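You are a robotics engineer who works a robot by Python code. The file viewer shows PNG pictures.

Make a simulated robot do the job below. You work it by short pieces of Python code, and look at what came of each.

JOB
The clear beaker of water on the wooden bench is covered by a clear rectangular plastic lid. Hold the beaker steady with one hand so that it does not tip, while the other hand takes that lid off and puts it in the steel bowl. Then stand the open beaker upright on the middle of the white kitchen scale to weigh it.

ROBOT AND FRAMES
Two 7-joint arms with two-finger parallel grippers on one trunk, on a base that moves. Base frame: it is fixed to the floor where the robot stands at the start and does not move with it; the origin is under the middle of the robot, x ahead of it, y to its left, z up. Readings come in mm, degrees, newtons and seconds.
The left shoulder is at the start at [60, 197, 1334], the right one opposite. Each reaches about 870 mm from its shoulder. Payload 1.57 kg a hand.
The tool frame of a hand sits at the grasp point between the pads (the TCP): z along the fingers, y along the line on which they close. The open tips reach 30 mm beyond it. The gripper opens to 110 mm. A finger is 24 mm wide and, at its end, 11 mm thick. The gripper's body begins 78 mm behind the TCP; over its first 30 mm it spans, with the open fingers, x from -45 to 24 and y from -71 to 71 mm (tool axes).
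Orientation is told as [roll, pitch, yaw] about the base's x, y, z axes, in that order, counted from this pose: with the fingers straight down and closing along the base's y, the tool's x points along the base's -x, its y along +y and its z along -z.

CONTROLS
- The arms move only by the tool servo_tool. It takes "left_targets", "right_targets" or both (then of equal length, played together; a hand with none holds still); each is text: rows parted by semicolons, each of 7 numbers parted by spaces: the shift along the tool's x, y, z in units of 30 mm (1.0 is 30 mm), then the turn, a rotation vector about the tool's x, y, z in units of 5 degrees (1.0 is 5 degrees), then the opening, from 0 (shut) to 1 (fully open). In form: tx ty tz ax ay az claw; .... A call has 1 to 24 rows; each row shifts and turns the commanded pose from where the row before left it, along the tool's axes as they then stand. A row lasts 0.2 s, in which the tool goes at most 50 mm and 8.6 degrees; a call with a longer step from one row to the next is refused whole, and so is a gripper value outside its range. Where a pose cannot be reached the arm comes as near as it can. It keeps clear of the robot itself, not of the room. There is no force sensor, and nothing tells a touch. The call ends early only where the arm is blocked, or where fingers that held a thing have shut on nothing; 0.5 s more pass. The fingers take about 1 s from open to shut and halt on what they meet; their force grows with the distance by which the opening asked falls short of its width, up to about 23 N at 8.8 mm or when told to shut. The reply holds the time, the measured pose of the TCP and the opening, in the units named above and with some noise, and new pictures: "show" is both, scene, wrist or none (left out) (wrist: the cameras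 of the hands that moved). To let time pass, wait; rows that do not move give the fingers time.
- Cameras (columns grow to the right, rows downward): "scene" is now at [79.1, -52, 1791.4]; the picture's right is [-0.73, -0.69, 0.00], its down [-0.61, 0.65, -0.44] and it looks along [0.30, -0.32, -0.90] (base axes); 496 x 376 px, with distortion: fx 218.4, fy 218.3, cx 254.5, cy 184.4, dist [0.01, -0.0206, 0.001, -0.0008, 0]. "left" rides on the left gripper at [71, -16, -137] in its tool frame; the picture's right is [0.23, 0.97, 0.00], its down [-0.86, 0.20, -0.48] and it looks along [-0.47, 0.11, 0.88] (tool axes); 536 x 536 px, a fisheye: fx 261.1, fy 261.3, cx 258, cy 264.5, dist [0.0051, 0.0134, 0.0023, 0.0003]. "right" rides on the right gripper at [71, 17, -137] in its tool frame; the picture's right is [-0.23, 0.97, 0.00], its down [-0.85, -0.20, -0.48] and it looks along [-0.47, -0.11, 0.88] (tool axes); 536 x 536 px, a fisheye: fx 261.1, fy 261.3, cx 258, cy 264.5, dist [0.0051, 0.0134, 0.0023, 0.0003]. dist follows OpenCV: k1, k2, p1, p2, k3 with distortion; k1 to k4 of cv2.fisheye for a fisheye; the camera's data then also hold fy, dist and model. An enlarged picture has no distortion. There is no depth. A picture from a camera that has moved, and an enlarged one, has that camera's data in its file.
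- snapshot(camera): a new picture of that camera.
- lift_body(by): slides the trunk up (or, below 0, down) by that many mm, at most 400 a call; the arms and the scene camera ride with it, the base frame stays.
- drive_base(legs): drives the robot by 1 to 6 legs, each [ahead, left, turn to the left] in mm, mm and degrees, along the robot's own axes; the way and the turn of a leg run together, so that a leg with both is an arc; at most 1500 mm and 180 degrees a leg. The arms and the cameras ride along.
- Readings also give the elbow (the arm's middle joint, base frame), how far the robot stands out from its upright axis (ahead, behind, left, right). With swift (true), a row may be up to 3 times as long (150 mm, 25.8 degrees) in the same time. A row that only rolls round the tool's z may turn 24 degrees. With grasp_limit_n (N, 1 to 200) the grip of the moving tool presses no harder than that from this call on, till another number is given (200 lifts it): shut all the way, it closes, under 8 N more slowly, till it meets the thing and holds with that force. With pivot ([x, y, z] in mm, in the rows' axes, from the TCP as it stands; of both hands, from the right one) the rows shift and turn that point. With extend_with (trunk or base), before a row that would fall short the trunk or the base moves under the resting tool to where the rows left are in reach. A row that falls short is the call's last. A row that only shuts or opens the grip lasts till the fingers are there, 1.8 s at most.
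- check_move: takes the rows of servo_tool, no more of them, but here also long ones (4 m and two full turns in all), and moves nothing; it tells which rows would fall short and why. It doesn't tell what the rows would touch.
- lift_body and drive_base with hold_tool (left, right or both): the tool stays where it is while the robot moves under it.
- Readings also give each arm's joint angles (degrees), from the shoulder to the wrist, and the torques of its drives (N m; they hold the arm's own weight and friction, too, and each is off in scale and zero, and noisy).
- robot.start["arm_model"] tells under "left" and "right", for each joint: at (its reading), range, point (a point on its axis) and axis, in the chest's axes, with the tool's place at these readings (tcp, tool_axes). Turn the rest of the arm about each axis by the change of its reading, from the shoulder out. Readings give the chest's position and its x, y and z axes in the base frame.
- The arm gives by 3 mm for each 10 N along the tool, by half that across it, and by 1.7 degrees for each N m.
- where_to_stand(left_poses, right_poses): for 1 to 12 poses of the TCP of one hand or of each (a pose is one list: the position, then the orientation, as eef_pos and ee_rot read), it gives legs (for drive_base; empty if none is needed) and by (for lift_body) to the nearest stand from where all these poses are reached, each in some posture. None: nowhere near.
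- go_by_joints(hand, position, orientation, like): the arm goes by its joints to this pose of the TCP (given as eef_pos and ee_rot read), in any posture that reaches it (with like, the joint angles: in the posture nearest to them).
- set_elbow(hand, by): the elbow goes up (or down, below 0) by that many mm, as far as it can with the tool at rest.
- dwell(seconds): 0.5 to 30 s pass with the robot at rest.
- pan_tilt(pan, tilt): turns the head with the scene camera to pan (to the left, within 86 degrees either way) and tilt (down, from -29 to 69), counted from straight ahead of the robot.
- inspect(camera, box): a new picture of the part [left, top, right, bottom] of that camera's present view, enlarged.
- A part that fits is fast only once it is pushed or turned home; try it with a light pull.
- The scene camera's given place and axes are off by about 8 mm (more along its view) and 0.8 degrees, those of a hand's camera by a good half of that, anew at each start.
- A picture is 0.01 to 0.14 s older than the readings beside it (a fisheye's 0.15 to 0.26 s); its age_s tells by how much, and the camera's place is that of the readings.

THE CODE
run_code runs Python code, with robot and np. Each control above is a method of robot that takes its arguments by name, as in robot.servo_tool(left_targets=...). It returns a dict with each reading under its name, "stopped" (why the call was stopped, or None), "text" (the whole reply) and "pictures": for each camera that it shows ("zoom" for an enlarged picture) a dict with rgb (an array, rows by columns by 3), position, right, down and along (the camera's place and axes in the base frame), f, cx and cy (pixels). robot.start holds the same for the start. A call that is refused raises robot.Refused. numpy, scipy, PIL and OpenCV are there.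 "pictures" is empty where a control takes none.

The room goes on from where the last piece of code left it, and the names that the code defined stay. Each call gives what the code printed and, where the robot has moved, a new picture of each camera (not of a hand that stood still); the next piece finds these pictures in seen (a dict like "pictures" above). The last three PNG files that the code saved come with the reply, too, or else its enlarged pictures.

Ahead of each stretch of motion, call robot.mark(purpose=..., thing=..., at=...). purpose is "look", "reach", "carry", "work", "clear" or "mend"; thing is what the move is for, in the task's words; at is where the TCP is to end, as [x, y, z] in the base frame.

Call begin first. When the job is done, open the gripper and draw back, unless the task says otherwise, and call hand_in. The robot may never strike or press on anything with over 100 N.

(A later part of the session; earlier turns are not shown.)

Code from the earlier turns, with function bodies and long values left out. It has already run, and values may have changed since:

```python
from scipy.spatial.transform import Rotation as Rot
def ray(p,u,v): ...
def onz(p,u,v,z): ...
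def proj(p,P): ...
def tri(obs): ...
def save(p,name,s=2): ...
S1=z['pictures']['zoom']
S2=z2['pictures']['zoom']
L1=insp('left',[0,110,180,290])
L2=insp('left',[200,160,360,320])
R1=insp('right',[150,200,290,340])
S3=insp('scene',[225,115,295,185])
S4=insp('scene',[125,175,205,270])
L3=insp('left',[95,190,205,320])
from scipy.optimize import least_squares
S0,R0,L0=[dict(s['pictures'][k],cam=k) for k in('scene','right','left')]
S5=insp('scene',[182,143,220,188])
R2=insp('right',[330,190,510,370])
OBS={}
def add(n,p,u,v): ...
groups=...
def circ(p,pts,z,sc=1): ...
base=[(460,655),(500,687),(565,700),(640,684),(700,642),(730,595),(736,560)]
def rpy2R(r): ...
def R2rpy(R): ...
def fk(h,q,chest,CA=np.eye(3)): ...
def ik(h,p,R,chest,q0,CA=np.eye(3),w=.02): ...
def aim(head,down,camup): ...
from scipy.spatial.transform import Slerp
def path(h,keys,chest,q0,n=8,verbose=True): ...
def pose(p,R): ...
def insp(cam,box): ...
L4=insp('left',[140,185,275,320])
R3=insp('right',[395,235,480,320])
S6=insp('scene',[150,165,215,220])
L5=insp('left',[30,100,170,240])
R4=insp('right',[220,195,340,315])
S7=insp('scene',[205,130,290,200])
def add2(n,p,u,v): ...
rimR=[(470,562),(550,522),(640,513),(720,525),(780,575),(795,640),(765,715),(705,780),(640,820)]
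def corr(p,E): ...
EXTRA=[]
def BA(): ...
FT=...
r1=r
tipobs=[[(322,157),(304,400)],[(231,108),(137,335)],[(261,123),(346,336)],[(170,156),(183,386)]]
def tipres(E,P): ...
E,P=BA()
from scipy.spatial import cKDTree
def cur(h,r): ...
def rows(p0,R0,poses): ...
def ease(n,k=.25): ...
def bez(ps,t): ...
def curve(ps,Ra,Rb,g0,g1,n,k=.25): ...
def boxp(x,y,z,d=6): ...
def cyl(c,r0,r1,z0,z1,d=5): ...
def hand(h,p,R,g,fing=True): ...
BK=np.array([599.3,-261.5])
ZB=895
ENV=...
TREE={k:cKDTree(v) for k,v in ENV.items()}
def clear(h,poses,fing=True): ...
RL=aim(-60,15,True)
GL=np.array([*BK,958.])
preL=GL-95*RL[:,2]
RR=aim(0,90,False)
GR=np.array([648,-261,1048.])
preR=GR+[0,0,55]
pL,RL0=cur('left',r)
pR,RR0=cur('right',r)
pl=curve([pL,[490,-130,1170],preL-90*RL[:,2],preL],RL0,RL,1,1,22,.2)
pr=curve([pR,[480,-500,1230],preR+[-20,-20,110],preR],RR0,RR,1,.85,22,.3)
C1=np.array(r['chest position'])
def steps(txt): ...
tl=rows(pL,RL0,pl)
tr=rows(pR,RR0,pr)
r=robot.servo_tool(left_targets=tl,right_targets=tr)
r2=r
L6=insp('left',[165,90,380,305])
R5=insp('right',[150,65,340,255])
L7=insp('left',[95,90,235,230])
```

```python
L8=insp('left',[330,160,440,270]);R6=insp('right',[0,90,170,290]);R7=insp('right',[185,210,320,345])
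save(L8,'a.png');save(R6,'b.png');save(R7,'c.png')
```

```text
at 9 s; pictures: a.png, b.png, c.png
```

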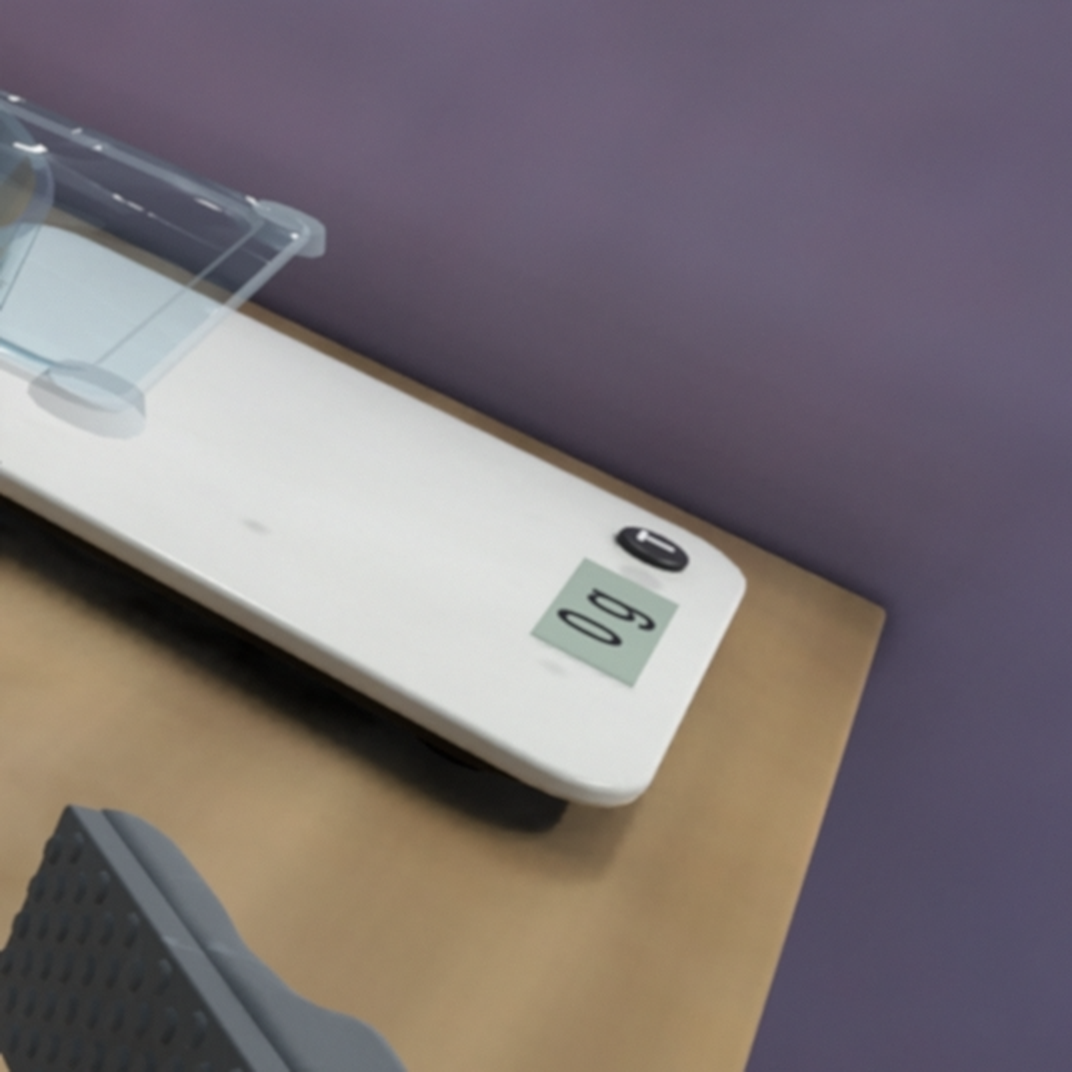

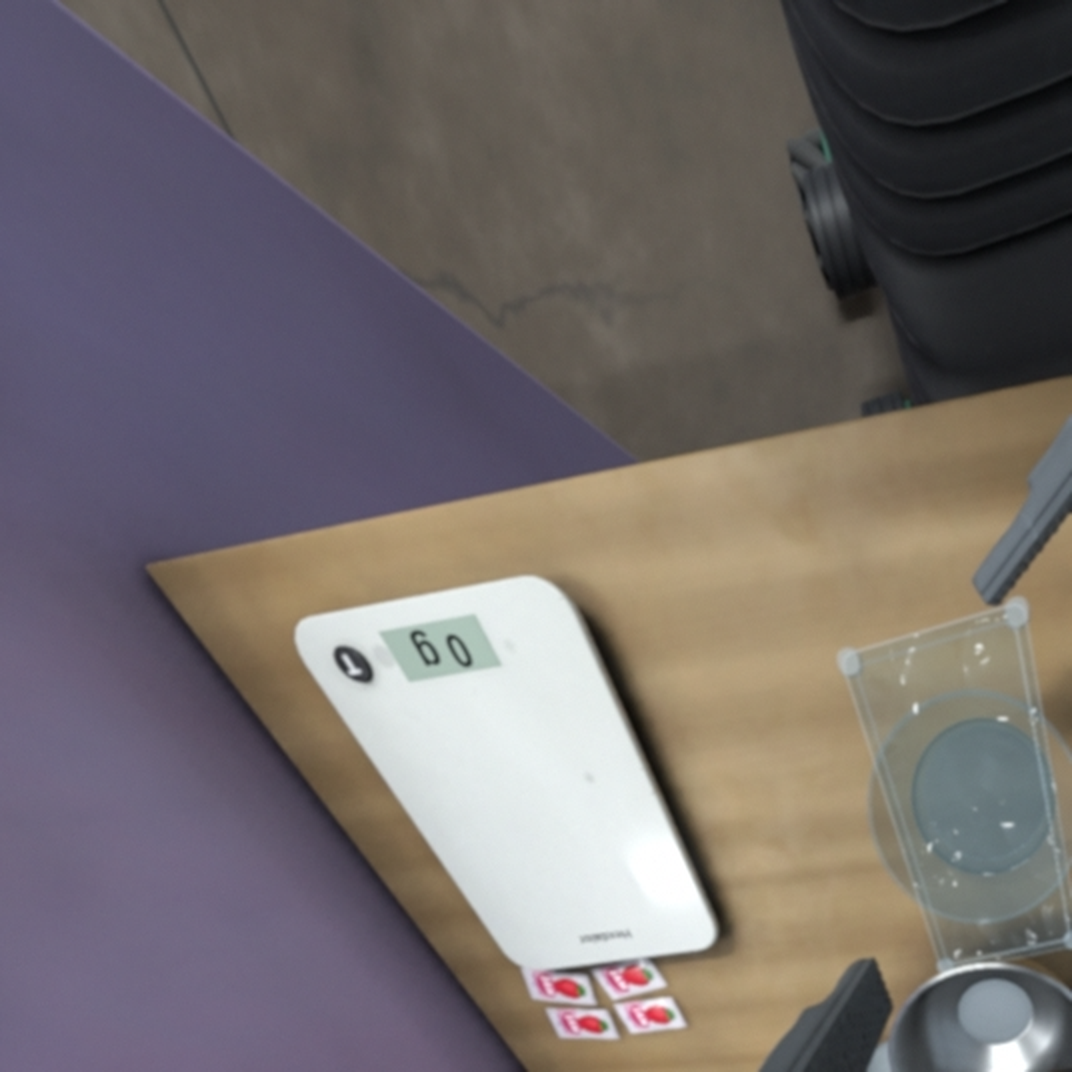

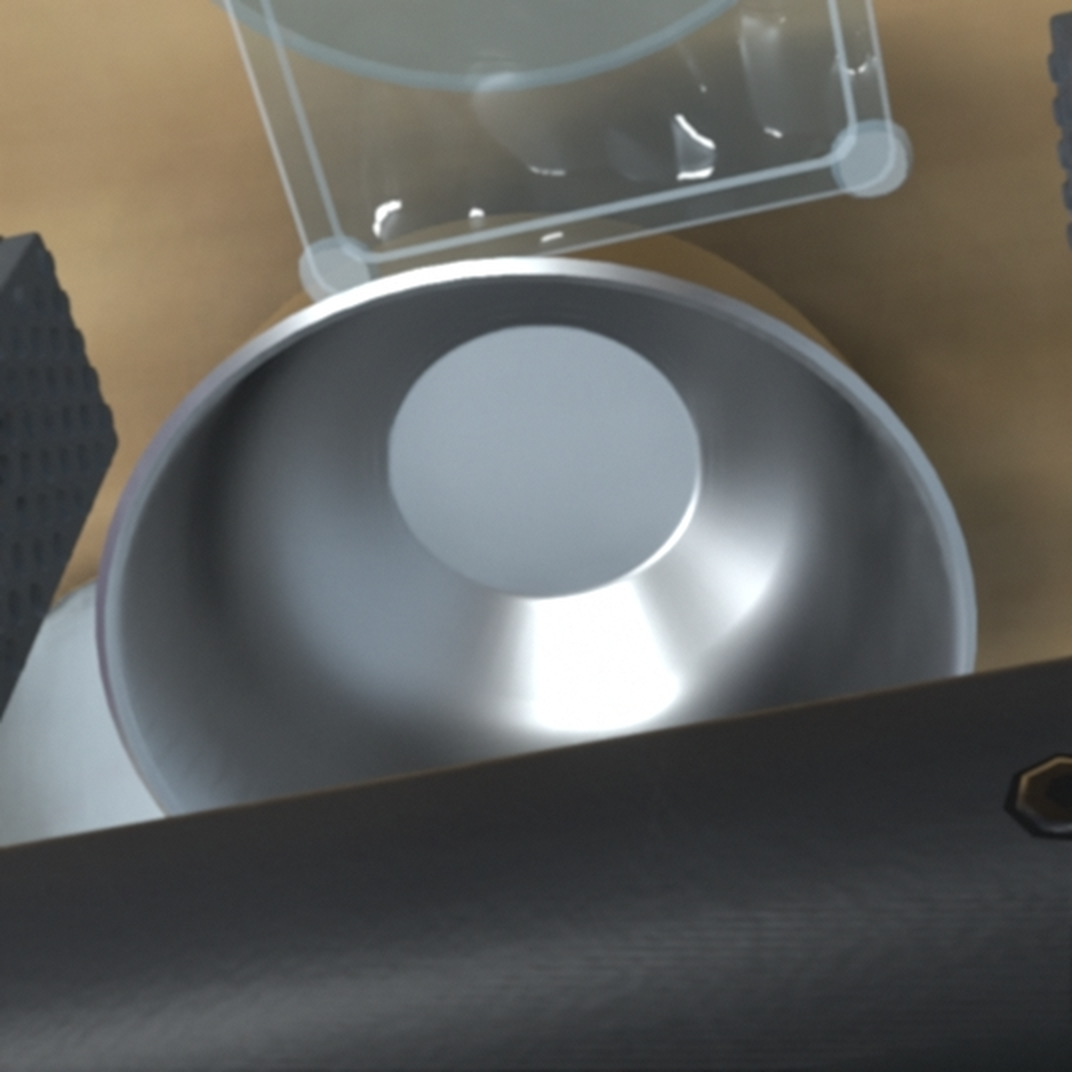

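```python
for n,q in {'lidNR':(910,461),'lidNL':(796,561),'lidFL':(105,233),'lidFR':(345,215)}.items(): add2(n,L6,*q)
for n,q in {'lidNR':(256,314),'lidNL':(647,197),'lidFL':(777,961),'lidFR':(479,1022)}.items(): add2(n,R5,*q)
for n,q in {'spot':(256,526),'d1':(531,633),'d3':(633,686),'d2':(678,604),'d4':(585,559),'c2':(885,612)}.items(): add2(n,L8,*q)
for n,q in {'spot':(589,777),'d1':(502,665),'d3':(475,614),'d2':(379,631),'d4':(409,682),'c2':(146,568),'j1':(688,1028),'j2':(620,1039),'j3':(563,1038)}.items(): add2(n,R6,*q)
add2('j1',L6,549,456)
L9=insp('left',[150,0,330,140]);R8=insp('right',[230,50,370,190]);save(L9,'a.png');save(R8,'b.png')
for p,h,w in((L9,'right',47),(R8,'left',55.5)):
    T,R=cur(h,r2);print(h,2*proj(corr(p,E),[T+R@[x,sg*w,30] for sg in(1,-1) for x in(11.4,-11.4)]))
```

```text
right [[383.6 623. ]
 [267.6 584.2]
 [727.5 710.1]
 [638.  681. ]]
left [[188.8 361.9]
 [218.4 367.8]
 [591.9 911.5]
 [589.8 879.2]]
at 9 s; pictures: a.png, b.png
```

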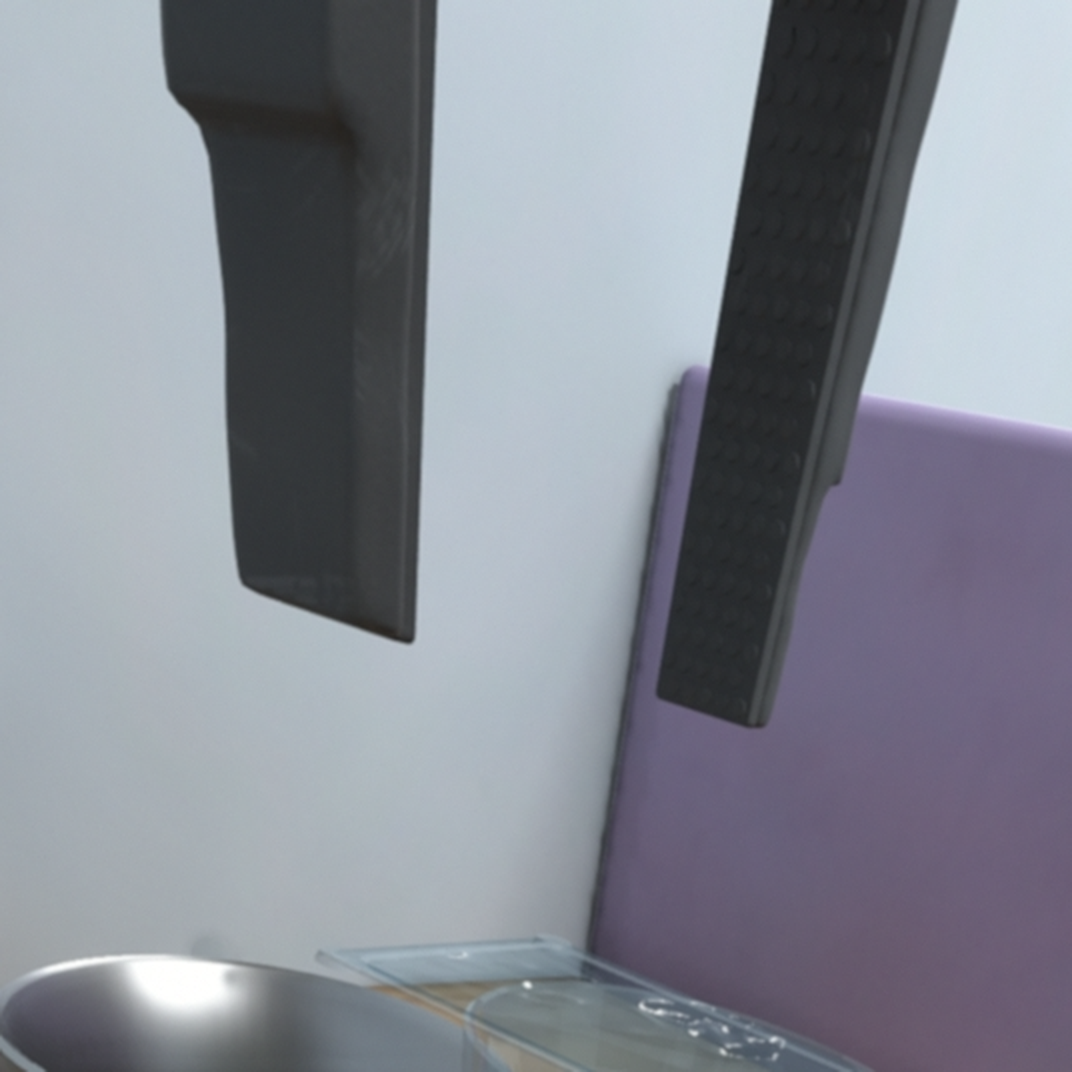

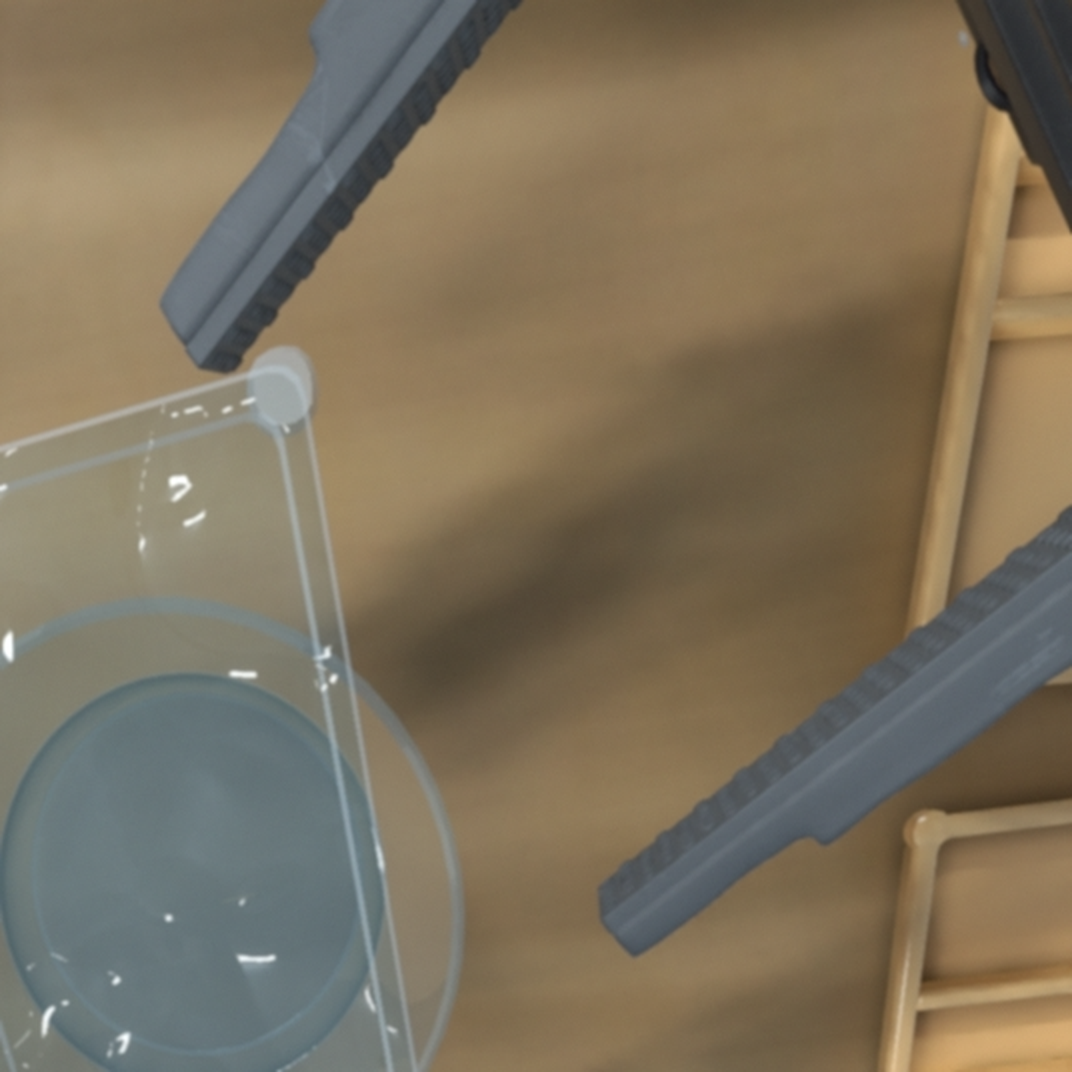

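```python
for p in (S0,R0,L0,S1,S2,S3,S4,S5,L1,L2,L3,R1,R2): p['st']=p['cam']+'0'
for p in (L4,R3,S6,L5,R4,S7,*FT): p['st']=p['cam']+'1'
for p in (L6,R5,L7,L8,R6,R7,L9,R8): p['st']=p['cam']+'2'
STS=['scene0','left0','right0','scene1','left1','right1','left2','right2']
def corr(p,E,st=True):
    e=E[p['cam']]
    Rm=np.stack([p['right'],p['down'],p['along']],1)
    q=dict(p); pos=np.array(p['position'])+Rm@e[:3]
    R2_=Rm@Rot.from_rotvec(np.radians(e[3:])).as_matrix()
    if st and p.get('st') in E:
        d=E[p['st']];pos=pos+d[:3];R2_=Rot.from_rotvec(np.radians(d[3:])).as_matrix()@R2_
    if p.get('old'):
        b=E['base'];Rb=Rot.from_rotvec([0,0,np.radians(b[2])]).as_matrix();pos=Rb@pos+[b[0],b[1],0];R2_=Rb@R2_
    q['position']=pos;q['right'],q['down'],q['along']=R2_.T
    return q
def tipres(E,P):
    out=[];t=E['tip']
    for p,sg,ob in zip(FT,(-1,1,-1,1),tipobs):
        h=p['cam'];T,R=cur(h,r1)
        d=proj(corr(p,E,False),[T+R@[x*(11+t[0]),sg*(55.5+t[1]),30+t[2]] for x in(1,-1)])-np.array(ob)
        out+=list((d/[[4,4],[5,10]]).ravel())
    for p,h,w,ob in((L9,'right',47.3,{(1,1):(413,644),(1,-1):(748,727),(-1,-1):(656,696)}),(R8,'left',55.5,{(1,1):(199,368),(1,-1):(602,920),(-1,-1):(599,889)})):
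        T,R=cur(h,r2);T=T+E[h+'2'][:3]
        for (x,sg),q in ob.items(): out+=list((proj(corr(p,E),T+R@[x*(11+t[0]),sg*(w+t[1]),30+t[2]])[0]-np.array(q)/2+.25)/2)
    return out
EXTRA[:]=[tipres]
def BA():
    names=list(OBS);n0=27+6*len(STS)
    x0=np.concatenate([np.zeros(n0)]+[P[n] if n in P else tri(OBS[n])[0] for n in names])
    def un(x):
        E={'scene':x[:6],'left':x[6:12],'right':x[12:18],'base':x[18:21],'tip':x[21:27]}
        E.update(zip(STS,x[27:n0].reshape(-1,6)));return E,dict(zip(names,x[n0:].reshape(-1,3)))
    def res(x):
        E,P=un(x);r=[]
        r+=list(E['scene']/[5,5,8,.5,.5,.5]);r+=list(E['left']/[3,3,4,.3,.3,.3]);r+=list(E['right']/[3,3,4,.3,.3,.3]);r+=list(E['base']/[5,5,.4]);r+=list(E['tip']/[2,1,1,2,1,1])
        for k in STS: r+=list(E[k]/([1.5,1.5,1.5,.2,.2,.2] if k[-1] in '01' else [.8,.8,.8,.15,.15,.15]))
        C={}
        for n in names:
            for p,u,v in OBS[n]:
                if id(p) not in C: C[id(p)]=corr(p,E)
                sg=max(.7,p['f']/900)*(3 if n in('corner','c2') else 1.5 if n[0]=='t' else 1)
                r+=list((proj(C[id(p)],P[n])[0]-[u,v])/sg)
        for g in groups:
            zs=np.array([P[n][2] for n in g]); r+=list((zs-zs.mean())/(2 if 'c2' in g else .5))
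        for f in EXTRA: r+=list(f(E,P))
        return np.array(r)
    o=least_squares(res,x0,max_nfev=8,x_scale='jac'); E_,P_=un(o.x); print('cost',o.cost,len(o.fun))
    return E_,P_
E,P=BA()
with np.printoptions(precision=2):
    for k in E: print(k,E[k])
for k in P: 
    if k[0]!='t': print(k,P[k],tri([(corr(p,E),u,v) for p,u,v in OBS[k]])[1])
rimR5=[(302,650),(330,520),(410,420),(540,385),(660,415),(760,505),(798,650),(770,780),(690,878),(570,918),(450,893),(345,795)]
rimL6=[(246,300),(270,340),(340,388),(430,425),(520,455),(770,430),(300,263),(400,263)]
for zz in (1022,1024,1026,1028): print('rim',zz,circ(R5,rimR5,zz,2),circ(L6,rimL6,zz,2),circ(R3,rimR,zz,2))
baseL6=[(224,880),(245,920),(290,960),(350,986),(420,996),(480,986),(525,960)]
for zz in (890,895,900): print('base',zz,circ(L6,baseL6,zz,2),circ(S5,base,zz,2))
bowlR7=[(108,620),(135,490),(230,370),(370,290),(530,266),(700,295),(850,380),(940,500),(966,620),(170,805),(125,725)]
bowlL7=[(218,475),(270,415),(440,385),(640,402),(800,445),(975,570),(900,643),(750,660),(550,643),(400,603),(290,555)]
for zz in (958,962,966): print('bowl',zz,circ(R7,bowlR7,zz,2),circ(L7,bowlL7,zz,2))
for zz in (895,900,905): print('bb',zz,circ(R7,[(388,460),(425,375),(540,324),(650,360),(701,460),(660,555),(545,598),(430,555)],zz,2))
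```

```text
cost 60.57659194924135 372
scene [-2.71 -3.49  4.34  0.69 -0.52  0.62]
left [ 3.54  3.94  9.38  0.02 -0.19 -0.46]
right [ 1.78  4.19 -5.26  0.21  0.48 -0.44]
base [-1.26 -1.81 -0.01]
tip [ 0.51  0.79  0.2  -0.    0.    0.  ]
scene0 [ 0.28  0.14  0.33  0.05 -0.1   0.01]
left0 [ 0.17 -0.15  0.71 -0.04  0.09  0.02]
right0 [-0.56 -0.15  0.34 -0.08  0.1   0.05]
scene1 [ 0.13 -0.23 -0.33 -0.05 -0.06 -0.06]
left1 [-0.85  2.95  0.8  -0.02  0.01  0.12]
right1 [-0.44  1.32 -0.71 -0.09  0.05  0.17]
left2 [ 0.97  0.68  0.11  0.07 -0.07  0.16]
right2 [-0.61 -1.78 -0.43  0.1  -0.05  0.05]
corner [448.3 138.2 893.3] [3.8, 1.2, 2.8]
spot [ 531.7 -503.7  911.9] [0.5, 0.2, 0.3, 0.4, 0.2, 0.2, 0.1, 0.4]
d1 [ 468.6 -516.2  912.5] [0.1, 0.3, 0.6, 0.4, 0.2, 0.5, 0.2, 0.3]
d2 [ 440.1 -573.5  912. ] [1.0, 0.3, 0.5, 0.1, 0.7, 0.4, 0.6]
d3 [ 444.9 -514.   912.4] [0.3, 0.2, 0.4, 0.2, 0.2, 0.2, 0.2, 0.2]
d4 [ 463.5 -576.   912. ] [0.5, 0.3, 0.2, 0.5, 0.7, 0.3, 0.1]
c2 [ 378.3 -697.3  892.6] [1.4, 0.7, 5.2, 1.2, 0.5, 1.5, 1.3]
j1 [ 722.1 -556.4  895.2] [0.5, 0.7, 0.2, 0.7, 1.5, 1.0]
j2 [ 720.8 -621.5  894.2] [0.3, 0.8, 0.4, 0.3, 1.2]
j3 [ 708.2 -673.8  894.2] [0.9, 1.4, 0.7, 0.6, 1.4]
lidNR [ 532.7 -291.5 1025.4] [0.1, 0.4, 0.1, 0.1, 0.2, 0.1, 0.2]
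lidFL [ 664.1 -223.7 1025.2] [0.3, 0.2, 0.2, 0.3, 0.4, 0.2, 0.2]
lidNL [ 532.  -225.1 1025.3] [0.3, 0.2, 0.3, 0.4, 0.1, 0.2]
lidFR [ 663.9 -290.3 1025.5] [0.5, 0.3, 0.3, 0.1, 0.3]
rim 1022 (array([ 598.8, -257.7]), np.float64(47.9), 0.32) (array([ 602.7, -266. ]), np.float64(49.1), 0.46) (array([ 601.7, -255.1]), np.float64(47.8), 0.61)
rim 1024 (array([ 598.5, -257.6]), np.float64(47.5), 0.32) (array([ 599.4, -259.5]), np.float64(47.4), 0.44) (array([ 599.8, -256.9]), np.float64(47.5), 0.61)
rim 1026 (array([ 598.3, -257.4]), np.float64(47.1), 0.32) (array([ 596.1, -253. ]), np.float64(45.7), 0.43) (array([ 597.8, -258.7]), np.float64(47.2), 0.6)
rim 1028 (array([ 598.1, -257.2]), np.float64(46.6), 0.32) (array([ 592.8, -246.6]), np.float64(44.0), 0.41) (array([ 595.9, -260.5]), np.float64(47.0), 0.6)
base 890 (array([ 602.1, -265.6]), np.float64(45.5), 0.05) (array([ 602.4, -258.8]), np.float64(43.2), 0.23)
base 895 (array([ 599.6, -260.7]), np.float64(44.3), 0.05) (array([ 599.5, -257.7]), np.float64(43.0), 0.23)
base 900 (array([ 597. , -255.8]), np.float64(43.1), 0.05) (array([ 596.6, -256.6]), np.float64(42.7), 0.22)
bowl 958 (array([ 772.3, -291.6]), np.float64(76.7), 0.17) (array([ 790.7, -311.4]), np.float64(81.2), 0.65)
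bowl 962 (array([ 769.5, -290.9]), np.float64(75.6), 0.17) (array([ 781.3, -303.8]), np.float64(78.5), 0.63)
bowl 966 (array([ 766.8, -290.2]), np.float64(74.6), 0.17) (array([ 772. , -296.2]), np.float64(75.8), 0.6)
bb 895 (array([ 768.7, -290.3]), np.float64(32.4), 0.18)
bb 900 (array([ 766. , -289.5]), np.float64(31.9), 0.18)
bb 905 (array([ 763.2, -288.8]), np.float64(31.5), 0.17)
at 9 s; pictures: none, as the robot has not moved
```

```python
BK=np.array([598.3,-257.6]);GL=np.array([597.5,-258.2,960.])
pL,RL0=cur('left',r)
pl=curve([pL,GL-45*RL[:,2],GL],RL0,RL,1,1,7,.3)
robot.mark(purpose='reach',thing='clear beaker of water',at=list(map(float,GL)))
r=robot.servo_tool(left_targets=rows(pL,RL0,pl+[(GL,RL,1),(GL,RL,0)]),grasp_limit_n=15)
print(r['text'])
```

```text
clock: 11.7
left_eef_pos: [598.9, -258.1, 958.9]
left_ee_rot: [0.8, 75.1, 120.8]
left_gripper_width: 90.3
left_joint angles: [23.3, 103.0, 46.2, 88.0, 105.1, 31.3, -23.0]
left_joint torques: [-0.51, -11.24, 5.24, 0.64, -0.18, 0.67, 0.05]
left_elbow: [393.6, 148.3, 1243.2]
right_eef_pos: [646.5, -256.2, 1103.7]
right_ee_rot: [-0.1, 0.0, -0.2]
right_gripper_width: 94.0
right_joint angles: [-8.4, 51.6, 0.4, 73.9, -0.6, 54.4, 9.2]
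right_joint torques: [-0.6, -16.1, 0.05, -4.5, -0.03, 0.01, -0.09]
right_elbow: [373.2, -299.1, 1500.0]
left joints allow a turn about the tool's z of: [180.0, -140.0]
trunk travel left (down, up): [-830.0, 160.0]
robot x, y, heading: [49.4, -143.6, 0.2]
stands out: [642.0, 323.0, 370.0, 309.0]
chest position: [54.4, -141.9, 1335.5]
chest axes: [[1.0, 0.0017, -0.0029], [-0.0017, 1.0, -0.0003], [0.0029, 0.0003, 1.0]]
head pan, tilt: [-46.7, 63.5]
at 12 s; pictures: scene, left
```

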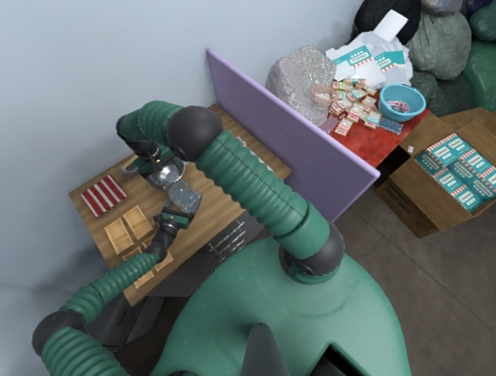

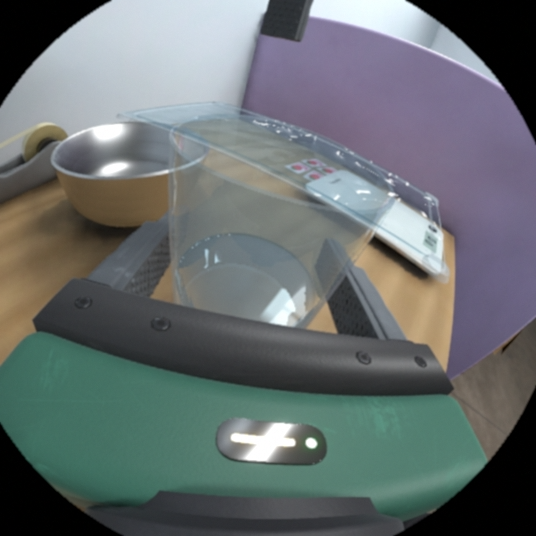

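```python
r3=r
R9=insp('right',[150,65,340,255]);R10=insp('right',[200,170,320,260]);save(R9,'a.png');save(R10,'b.png')
print(R5['position'],R9['position'])
```

```text
[ 573.8 -239.8 1241.5] [ 573.9 -240.2 1241.2]
at 12 s; pictures: a.png, b.png
```

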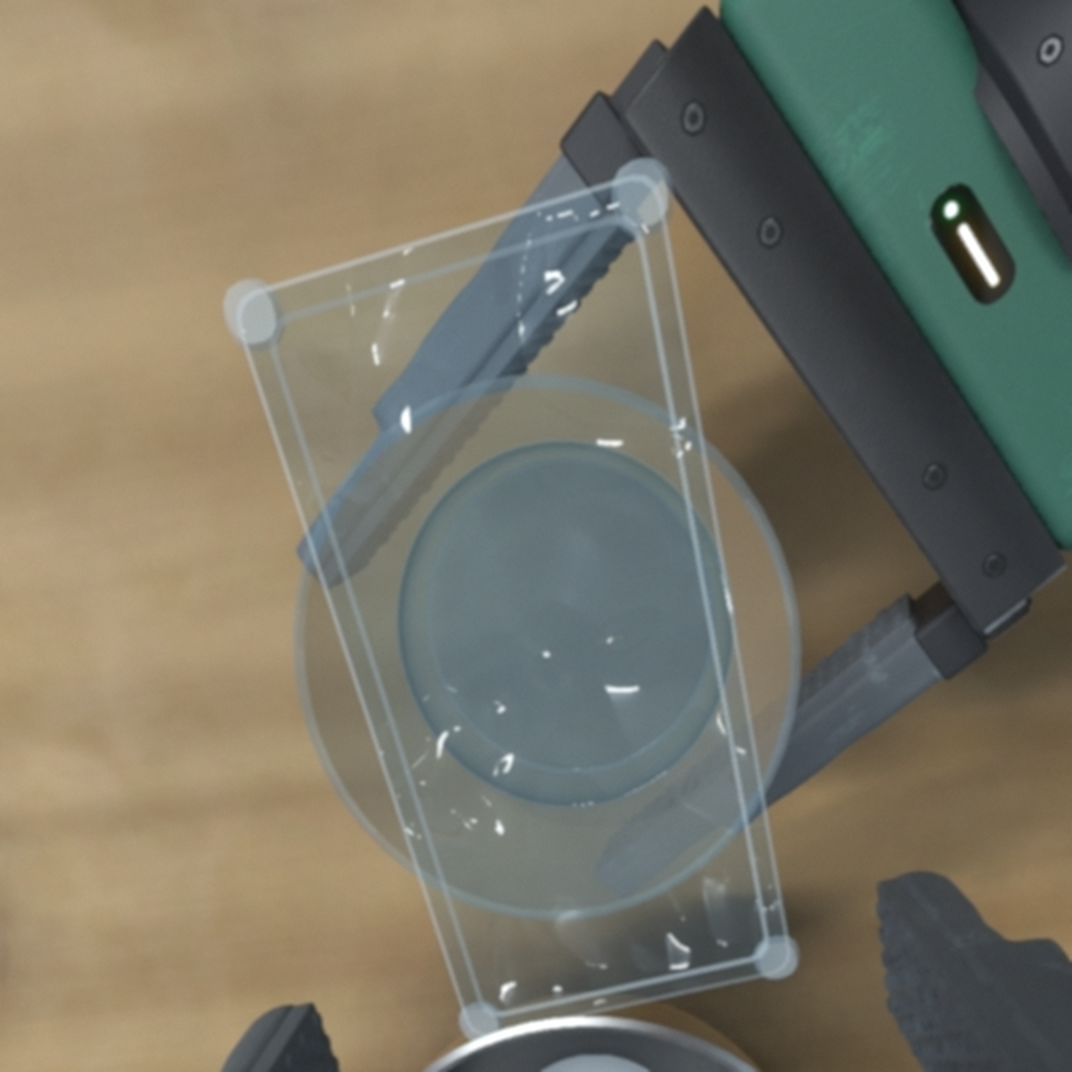

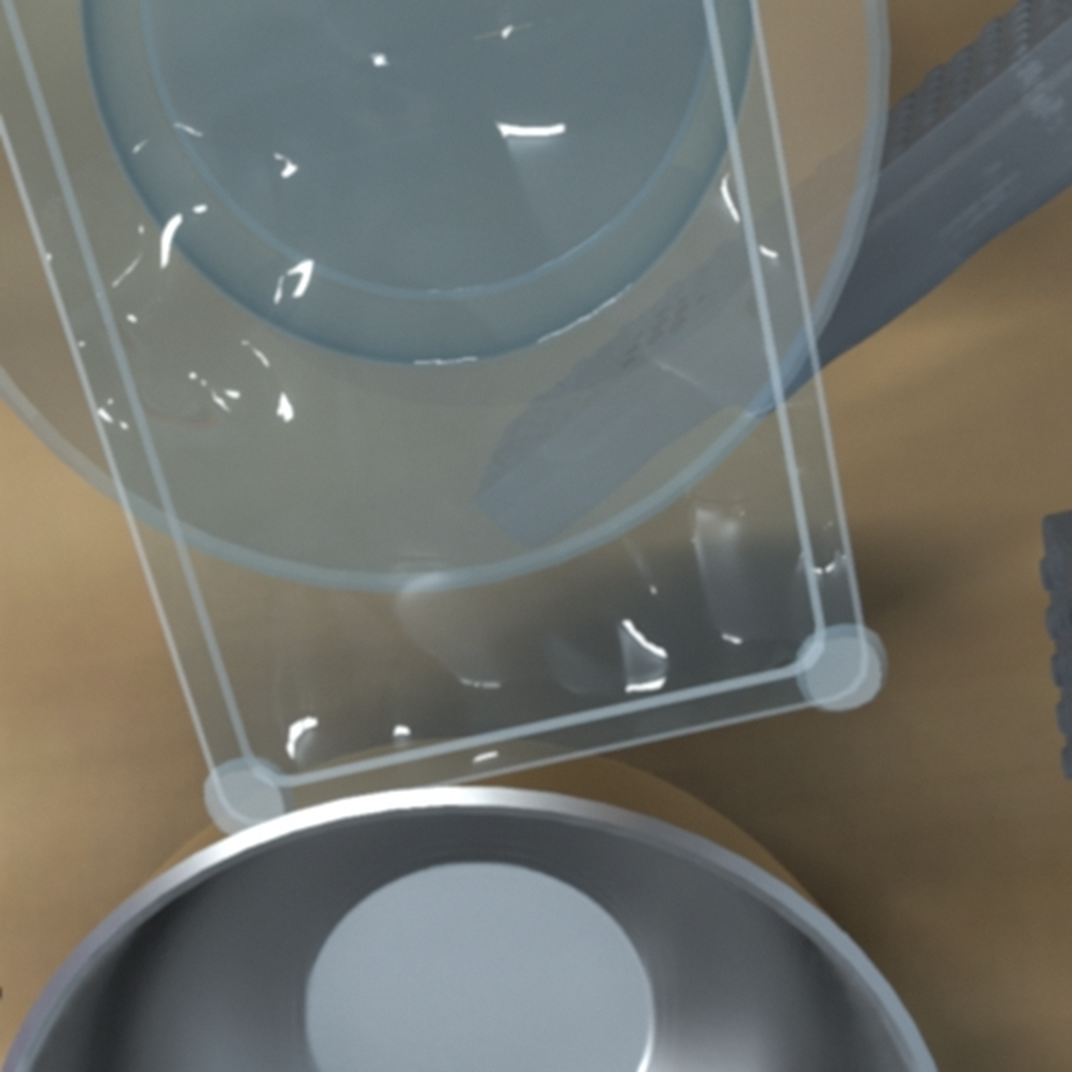

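```python
q=corr(R10,E,False)
def o2(q,u,v,z): return onz(q,u/2-.25,v/2-.25,z)
for nm,uv in {'rimR':(128,513),'beadR':(212,773),'rimL':(816,362),'beadL':(861,627),'FR':(246,797),'FL':(842,667)}.items(): print(nm,o2(q,*uv,1025.8))
q=corr(R9,E,False)
cs=[o2(q,*uv,1025.8) for uv in [(253,314),(641,195),(776,957),(480,1020)]];print(cs)
print('yaw',np.degrees(np.arctan2(*(cs[2]+cs[3]-cs[0]-cs[1])[1::-1])))
```

```text
rimR [ 630.7 -292.3 1025.8]
beadR [ 660.5 -292.1 1025.8]
rimL [ 630.9 -220.5 1025.8]
beadL [ 659.4 -220.1 1025.8]
FR [ 664.1 -289.2 1025.8]
FL [ 663.4 -222.8 1025.8]
[array([ 533. , -290.7, 1025.8]), array([ 532. , -224.8, 1025.8]), array([ 663.3, -223.1, 1025.8]), array([ 663.6, -289.1, 1025.8])]
yaw 0.7353986333852336
at 12 s; pictures: none, as the robot has not moved
```

```python
BW=np.array([766.,-290.])
q=corr(L7,E)
sil=[(207,478),(245,570),(272,625),(320,710),(380,785),(450,835),(530,868),(580,892),(650,905),(760,885),(820,860),(890,812)]
hs=np.arange(896,969,4.);prof=[]
for h in hs: prof.append(min(np.linalg.norm(o2(q,*uv,h)[:2]-BW) for uv in sil))
print(np.c_[hs,prof].T)
print('dispenser tape top',tri([(corr(S1,E),62,112),(corr(dict(seen['left'],cam='left'),E),45,125)]), [onz(corr(S1,E),*uv,zz) for uv,zz in [((107,133),930),((107,140),896),((30,165),930),((66,122),980)]])
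print('scoop',[onz(corr(S1,E),*uv,zz) for uv,zz in [((210,145),900),((183,85),940),((143,95),940),((141,58),950)]])
```

```text
[[896.  900.  904.  908.  912.  916.  920.  924.  928.  932.  936.  940.
  944.  948.  952.  956.  960.  964.  968. ]
 [ 35.6  40.4  45.6  51.2  55.9  59.1  62.   64.3  64.9  66.6  69.2  69.6
   69.7  70.9  71.9  72.4  74.3  76.1  74.6]]
dispenser tape top (array([ 942.9, -258.3,  958.9]), [1.9, 1.9]) [array([ 885.7, -289.4,  930. ]), array([ 906. , -289.9,  896. ]), array([ 922.6, -173.4,  930. ]), array([ 900.4, -247.6,  980. ])]
scoop [array([ 773.4, -392.7,  900. ]), array([ 864.7, -427.3,  940. ]), array([ 895.5, -371.5,  940. ]), array([ 949.8, -414.5,  950. ])]
at 12 s; pictures: none, as the robot has not moved
```

```python
RR=aim(0.7,90,False);GR=np.array([645.6,-256.2,1047.3])
pR,RR0=cur('right',r)
pr=curve([pR,GR],RR0,RR,.85,.78,5,.3)
robot.mark(purpose='reach',thing='clear rectangular plastic lid',at=list(map(float,GR)))
r=robot.servo_tool(right_targets=rows(pR,RR0,pr))
print(r['text'])
L10=insp('left',[100,20,300,220]);R11=insp('right',[160,190,350,330]);save(L10,'a.png');save(R11,'b.png')
```

```text
clock: 13.6
left_eef_pos: [597.2, -258.1, 960.7]
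left_ee_rot: [0.9, 75.1, 120.8]
left_gripper_width: 90.2
left_joint angles: [23.3, 103.0, 46.2, 88.1, 105.2, 31.3, -23.1]
left_joint torques: [-0.9, -11.5, 5.76, -0.5, -0.03, 0.63, 0.01]
left_elbow: [393.6, 148.3, 1243.2]
right_eef_pos: [643.9, -256.7, 1049.3]
right_ee_rot: [-0.2, 0.2, 0.8]
right_gripper_width: 85.1
right_joint angles: [-8.2, 57.8, 0.6, 73.6, -0.7, 48.7, 8.3]
right_joint torques: [-0.58, -16.99, 0.1, -4.07, -0.03, 0.02, -0.08]
right_elbow: [388.6, -297.7, 1470.7]
right joints allow a turn about the tool's z of: [160.0, -210.0]
trunk travel left (down, up): [-830.0, 160.0]
robot x, y, heading: [49.4, -143.6, 0.2]
stands out: [643.0, 323.0, 370.0, 309.0]
chest position: [54.2, -141.7, 1335.5]
chest axes: [[1.0, 0.0016, -0.0028], [-0.0016, 1.0, -0.0004], [0.0028, 0.0004, 1.0]]
head pan, tilt: [-46.7, 63.5]
at 14 s; pictures: scene, right, a.png, b.png
```

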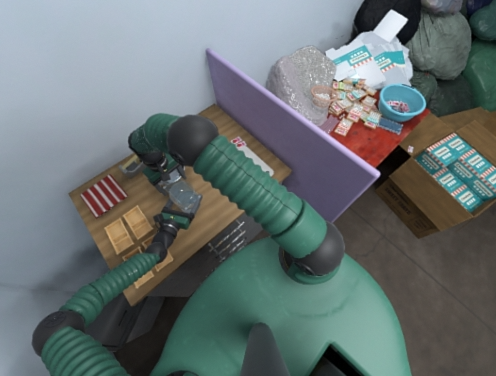

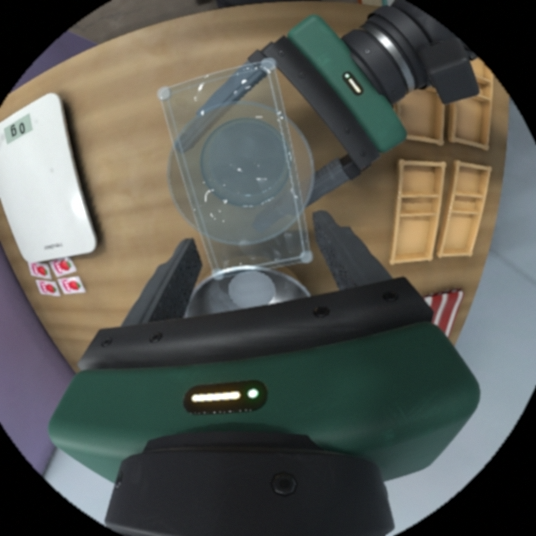

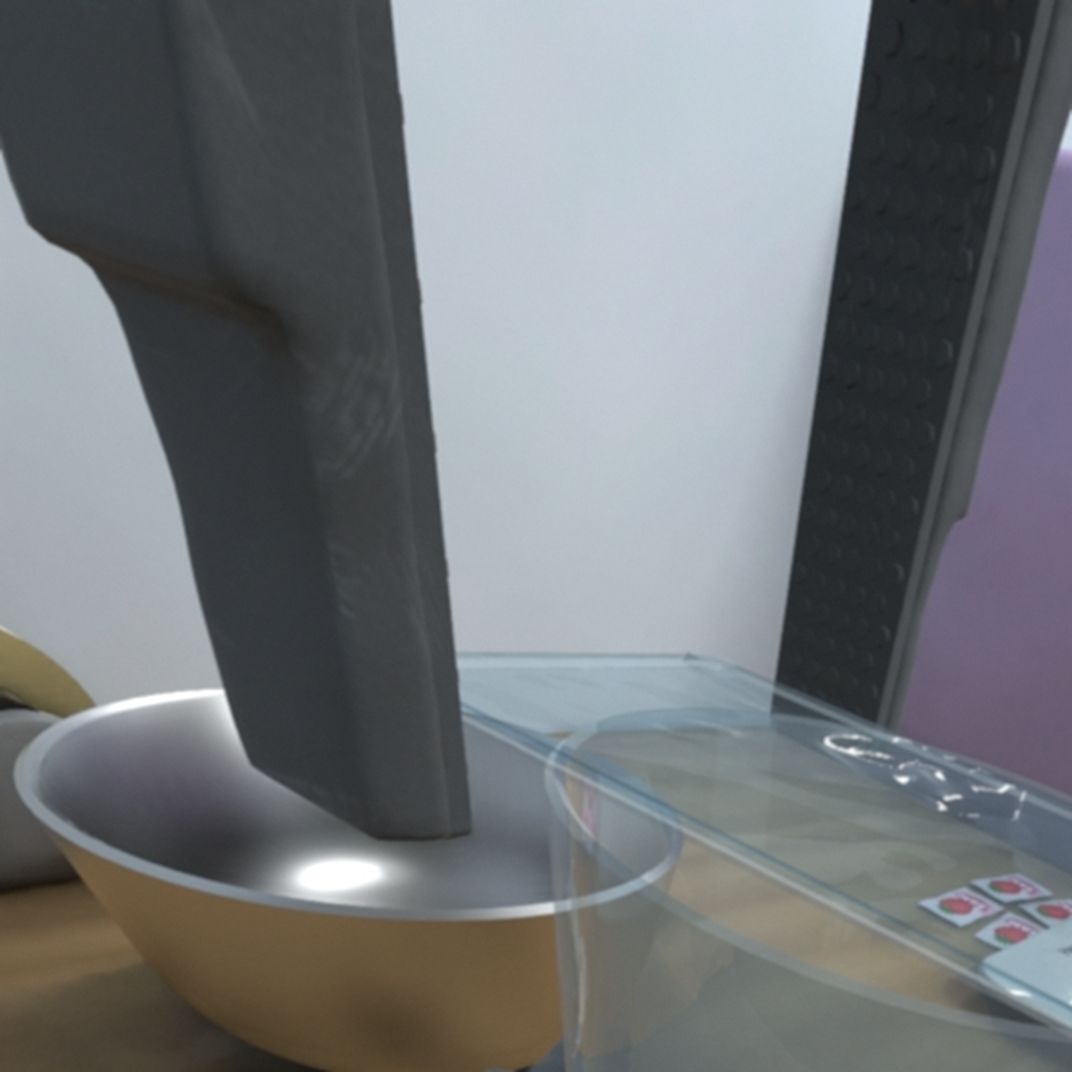

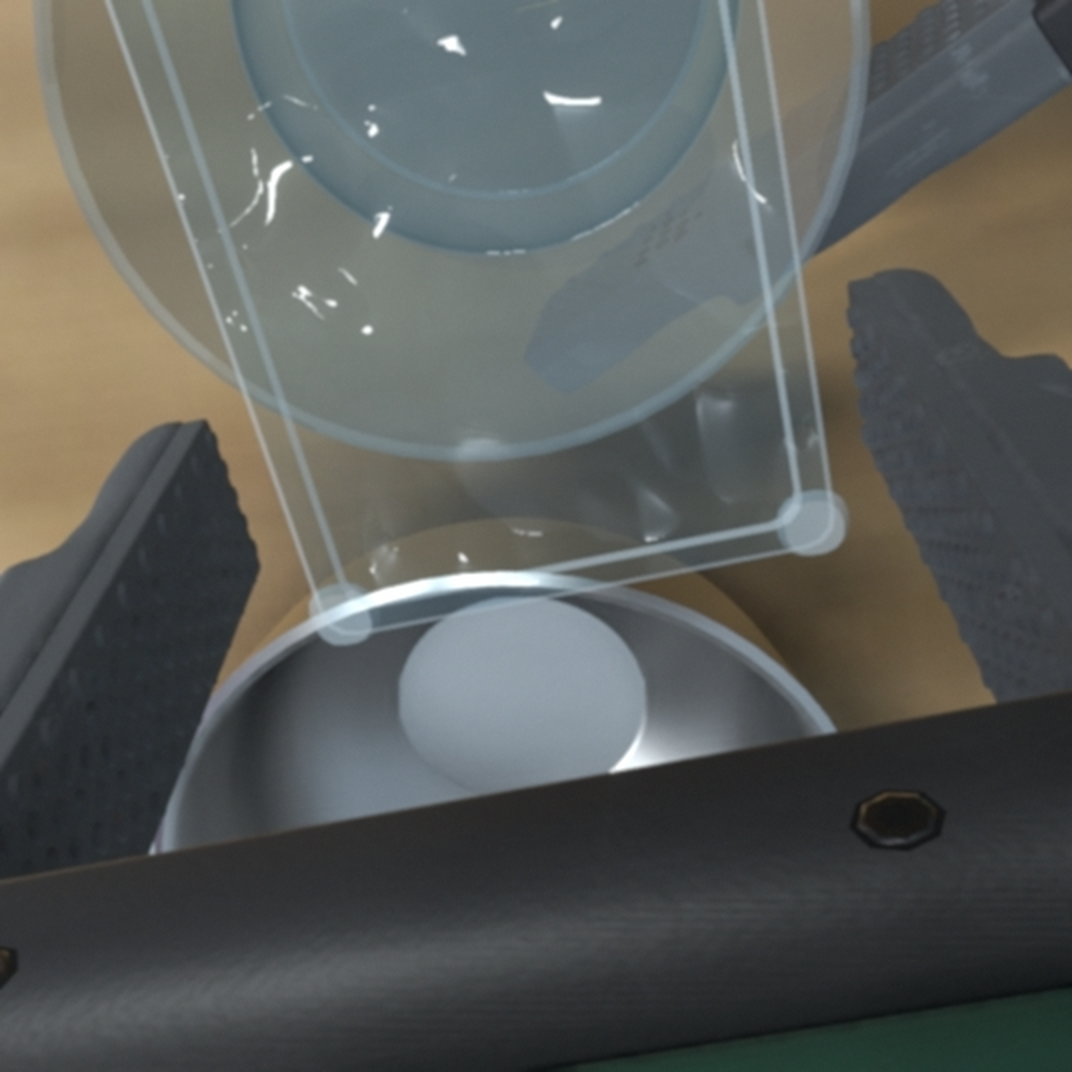

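```python
q=corr(R11,E,False);T,R=cur('right',r)
for nm,uv in {'rimR':(243,393),'beadR':(315,598),'rimL':(801,280),'beadL':(829,492),'FR':(342,614),'FL':(814,522)}.items(): print(nm,o2(q,*uv,1025.8),R.T@(o2(q,*uv,1025.8)-T))
for uv in [(205,420),(259,567),(849,285)]: print('tip',R.T@(o2(q,*uv,T[2]-30)-T))
print(tri([(q,406.7,260.7),(corr(R10,E,False),420.7,333.2)]))
ql=corr(L10,E,False)
print(2*proj(ql,[T+R@[11.5,43.3,30],[632.5,-220.5,1025.8]]))
```

```text
rimR [ 628.8 -292.3 1025.8] [ 15.6 -35.3  23.7]
beadR [ 660.  -291.9 1025.8] [-15.7 -35.4  23.6]
rimL [ 628.7 -219.8 1025.8] [14.6 37.2 23.4]
beadL [ 658.5 -219.6 1025.8] [-15.2  37.   23.3]
FR [ 663.3 -289.  1025.8] [-19.  -32.4  23.5]
FL [ 662.6 -222.1 1025.8] [-19.3  34.4  23.3]
tip [ 10.9 -43.7  30.2]
tip [-12.4 -43.7  30.1]
tip [10.4 44.  29.9]
(array([ 665.1, -222.1, 1021.2]), [0.4, 0.4])
[[468.1 805.1]
 [511.  731.7]]
at 14 s; pictures: none, as the robot has not moved
```

```python
r=robot.servo_tool(right_targets='0 0 0 0 0 0 0',grasp_limit_n=9)
print(r['text'])
L10=insp('left',[100,20,300,220]);R11=insp('right',[160,190,350,330]);save(L10,'a.png',1);save(R11,'b.png',1)
```

```text
clock: 14.9
left_eef_pos: [597.2, -258.2, 960.7]
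left_ee_rot: [0.9, 75.1, 120.8]
left_gripper_width: 90.2
left_joint angles: [23.3, 103.0, 46.2, 88.0, 105.1, 31.3, -22.9]
left_joint torques: [-0.27, -12.4, 5.42, -0.6, -0.08, 0.7, -0.01]
left_elbow: [393.6, 148.3, 1243.2]
right_eef_pos: [643.9, -256.2, 1049.4]
right_ee_rot: [0.1, 0.1, 0.8]
right_gripper_width: 71.3
right_joint angles: [-8.1, 57.7, 0.7, 73.7, -0.6, 48.5, 8.2]
right_joint torques: [-0.8, -17.27, 0.2, -3.76, 0.01, -0.07, -0.05]
right_elbow: [387.5, -296.5, 1473.0]
right joints allow a turn about the tool's z of: [160.0, -210.0]
trunk travel left (down, up): [-830.0, 160.0]
robot x, y, heading: [49.4, -143.6, 0.2]
stands out: [642.0, 323.0, 370.0, 309.0]
chest position: [54.0, -141.6, 1335.5]
chest axes: [[1.0, 0.0016, -0.0026], [-0.0016, 1.0, -0.0005], [0.0026, 0.0005, 1.0]]
head pan, tilt: [-46.7, 63.5]
at 15 s; pictures: scene, right, a.png, b.png
```

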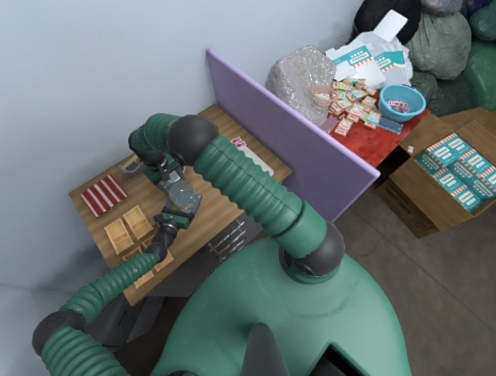

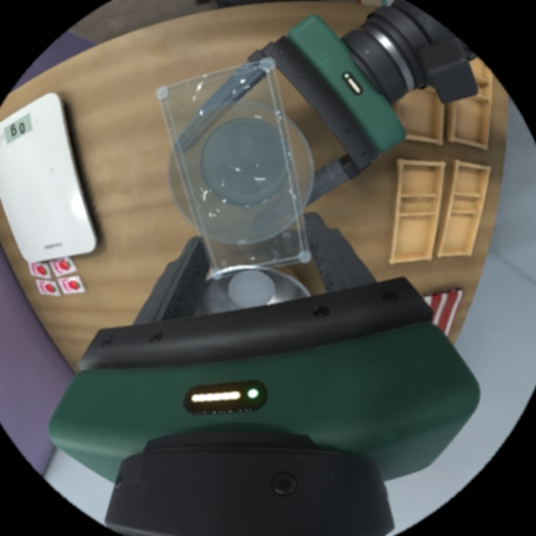

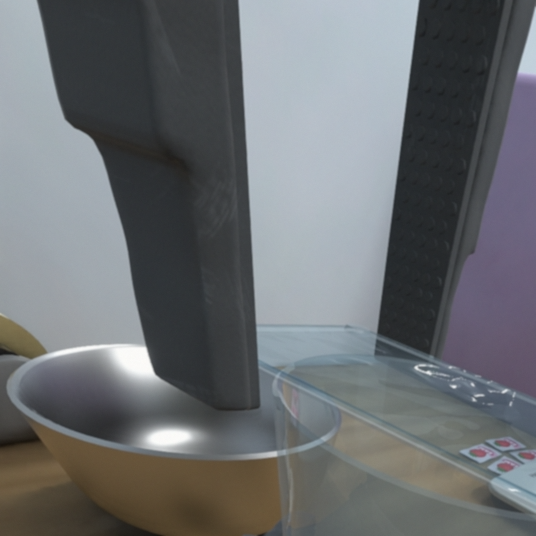

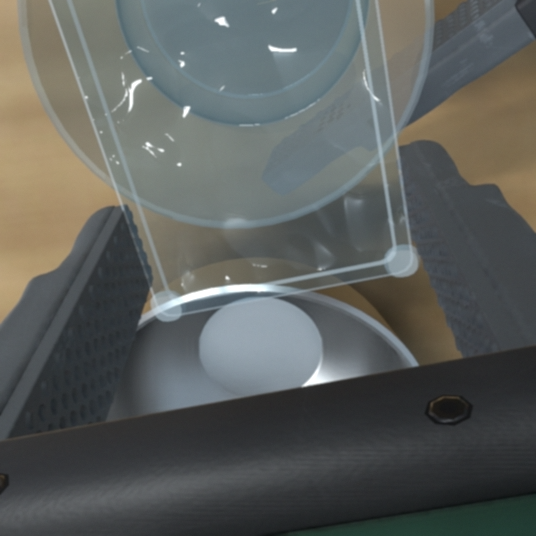

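```python
pR,RR0=cur('right',r)
LOW=np.array([111.6,0,23.3])   # lid's free end in the tool frame
def bowlpose(head,th,xl,zl):
    R=aim(head,90-th,False);u=np.array([np.cos(np.radians(head)),np.sin(np.radians(head))])
    return np.array([*(BW+xl*u),zl])-R@LOW,R
PB,RB=bowlpose(20,43,-5,909);print(PB)
robot.mark(purpose='carry',thing='clear rectangular plastic lid',at=list(map(float,PB)))
pr=curve([pR,pR+[0,0,25],pR+[10,0,40]],RR0,RR0,0,0,4,.3)
r=robot.servo_tool(right_targets=rows(pR,RR0,pr))
print(r['text'])
R12=insp('right',[140,50,350,290]);save(R12,'b.png');save(robot.snapshot(camera='left')['pictures']['left'],'a.png',1)
```

```text
[ 823.1 -269.2 1002.2]
clock: 16.1
left_eef_pos: [597.2, -258.2, 960.7]
left_ee_rot: [0.8, 75.1, 120.8]
left_gripper_width: 90.2
left_joint angles: [23.3, 103.0, 46.2, 88.0, 105.1, 31.3, -22.9]
left_joint torques: [0.09, -12.72, 5.7, -0.75, -0.09, 0.82, 0.12]
left_elbow: [393.6, 148.3, 1243.2]
right_eef_pos: [653.9, -257.0, 1089.9]
right_ee_rot: [0.1, 0.1, 0.8]
right_gripper_width: 71.3
right_joint angles: [-8.0, 55.0, 0.7, 70.5, -0.6, 54.5, 8.1]
right_joint torques: [-1.0, -17.05, -0.03, -3.97, -0.06, -0.07, -0.05]
right_elbow: [381.2, -300.2, 1485.2]
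right joints allow a turn about the tool's z of: [180.0, -210.0]
trunk travel left (down, up): [-830.0, 160.0]
robot x, y, heading: [49.4, -143.6, 0.2]
stands out: [651.0, 323.0, 370.0, 309.0]
chest position: [54.0, -141.7, 1335.4]
chest axes: [[1.0, 0.0016, -0.0026], [-0.0016, 1.0, -0.0004], [0.0026, 0.0004, 1.0]]
head pan, tilt: [-46.7, 63.5]
at 16 s; pictures: scene, right, b.png, a.png
```

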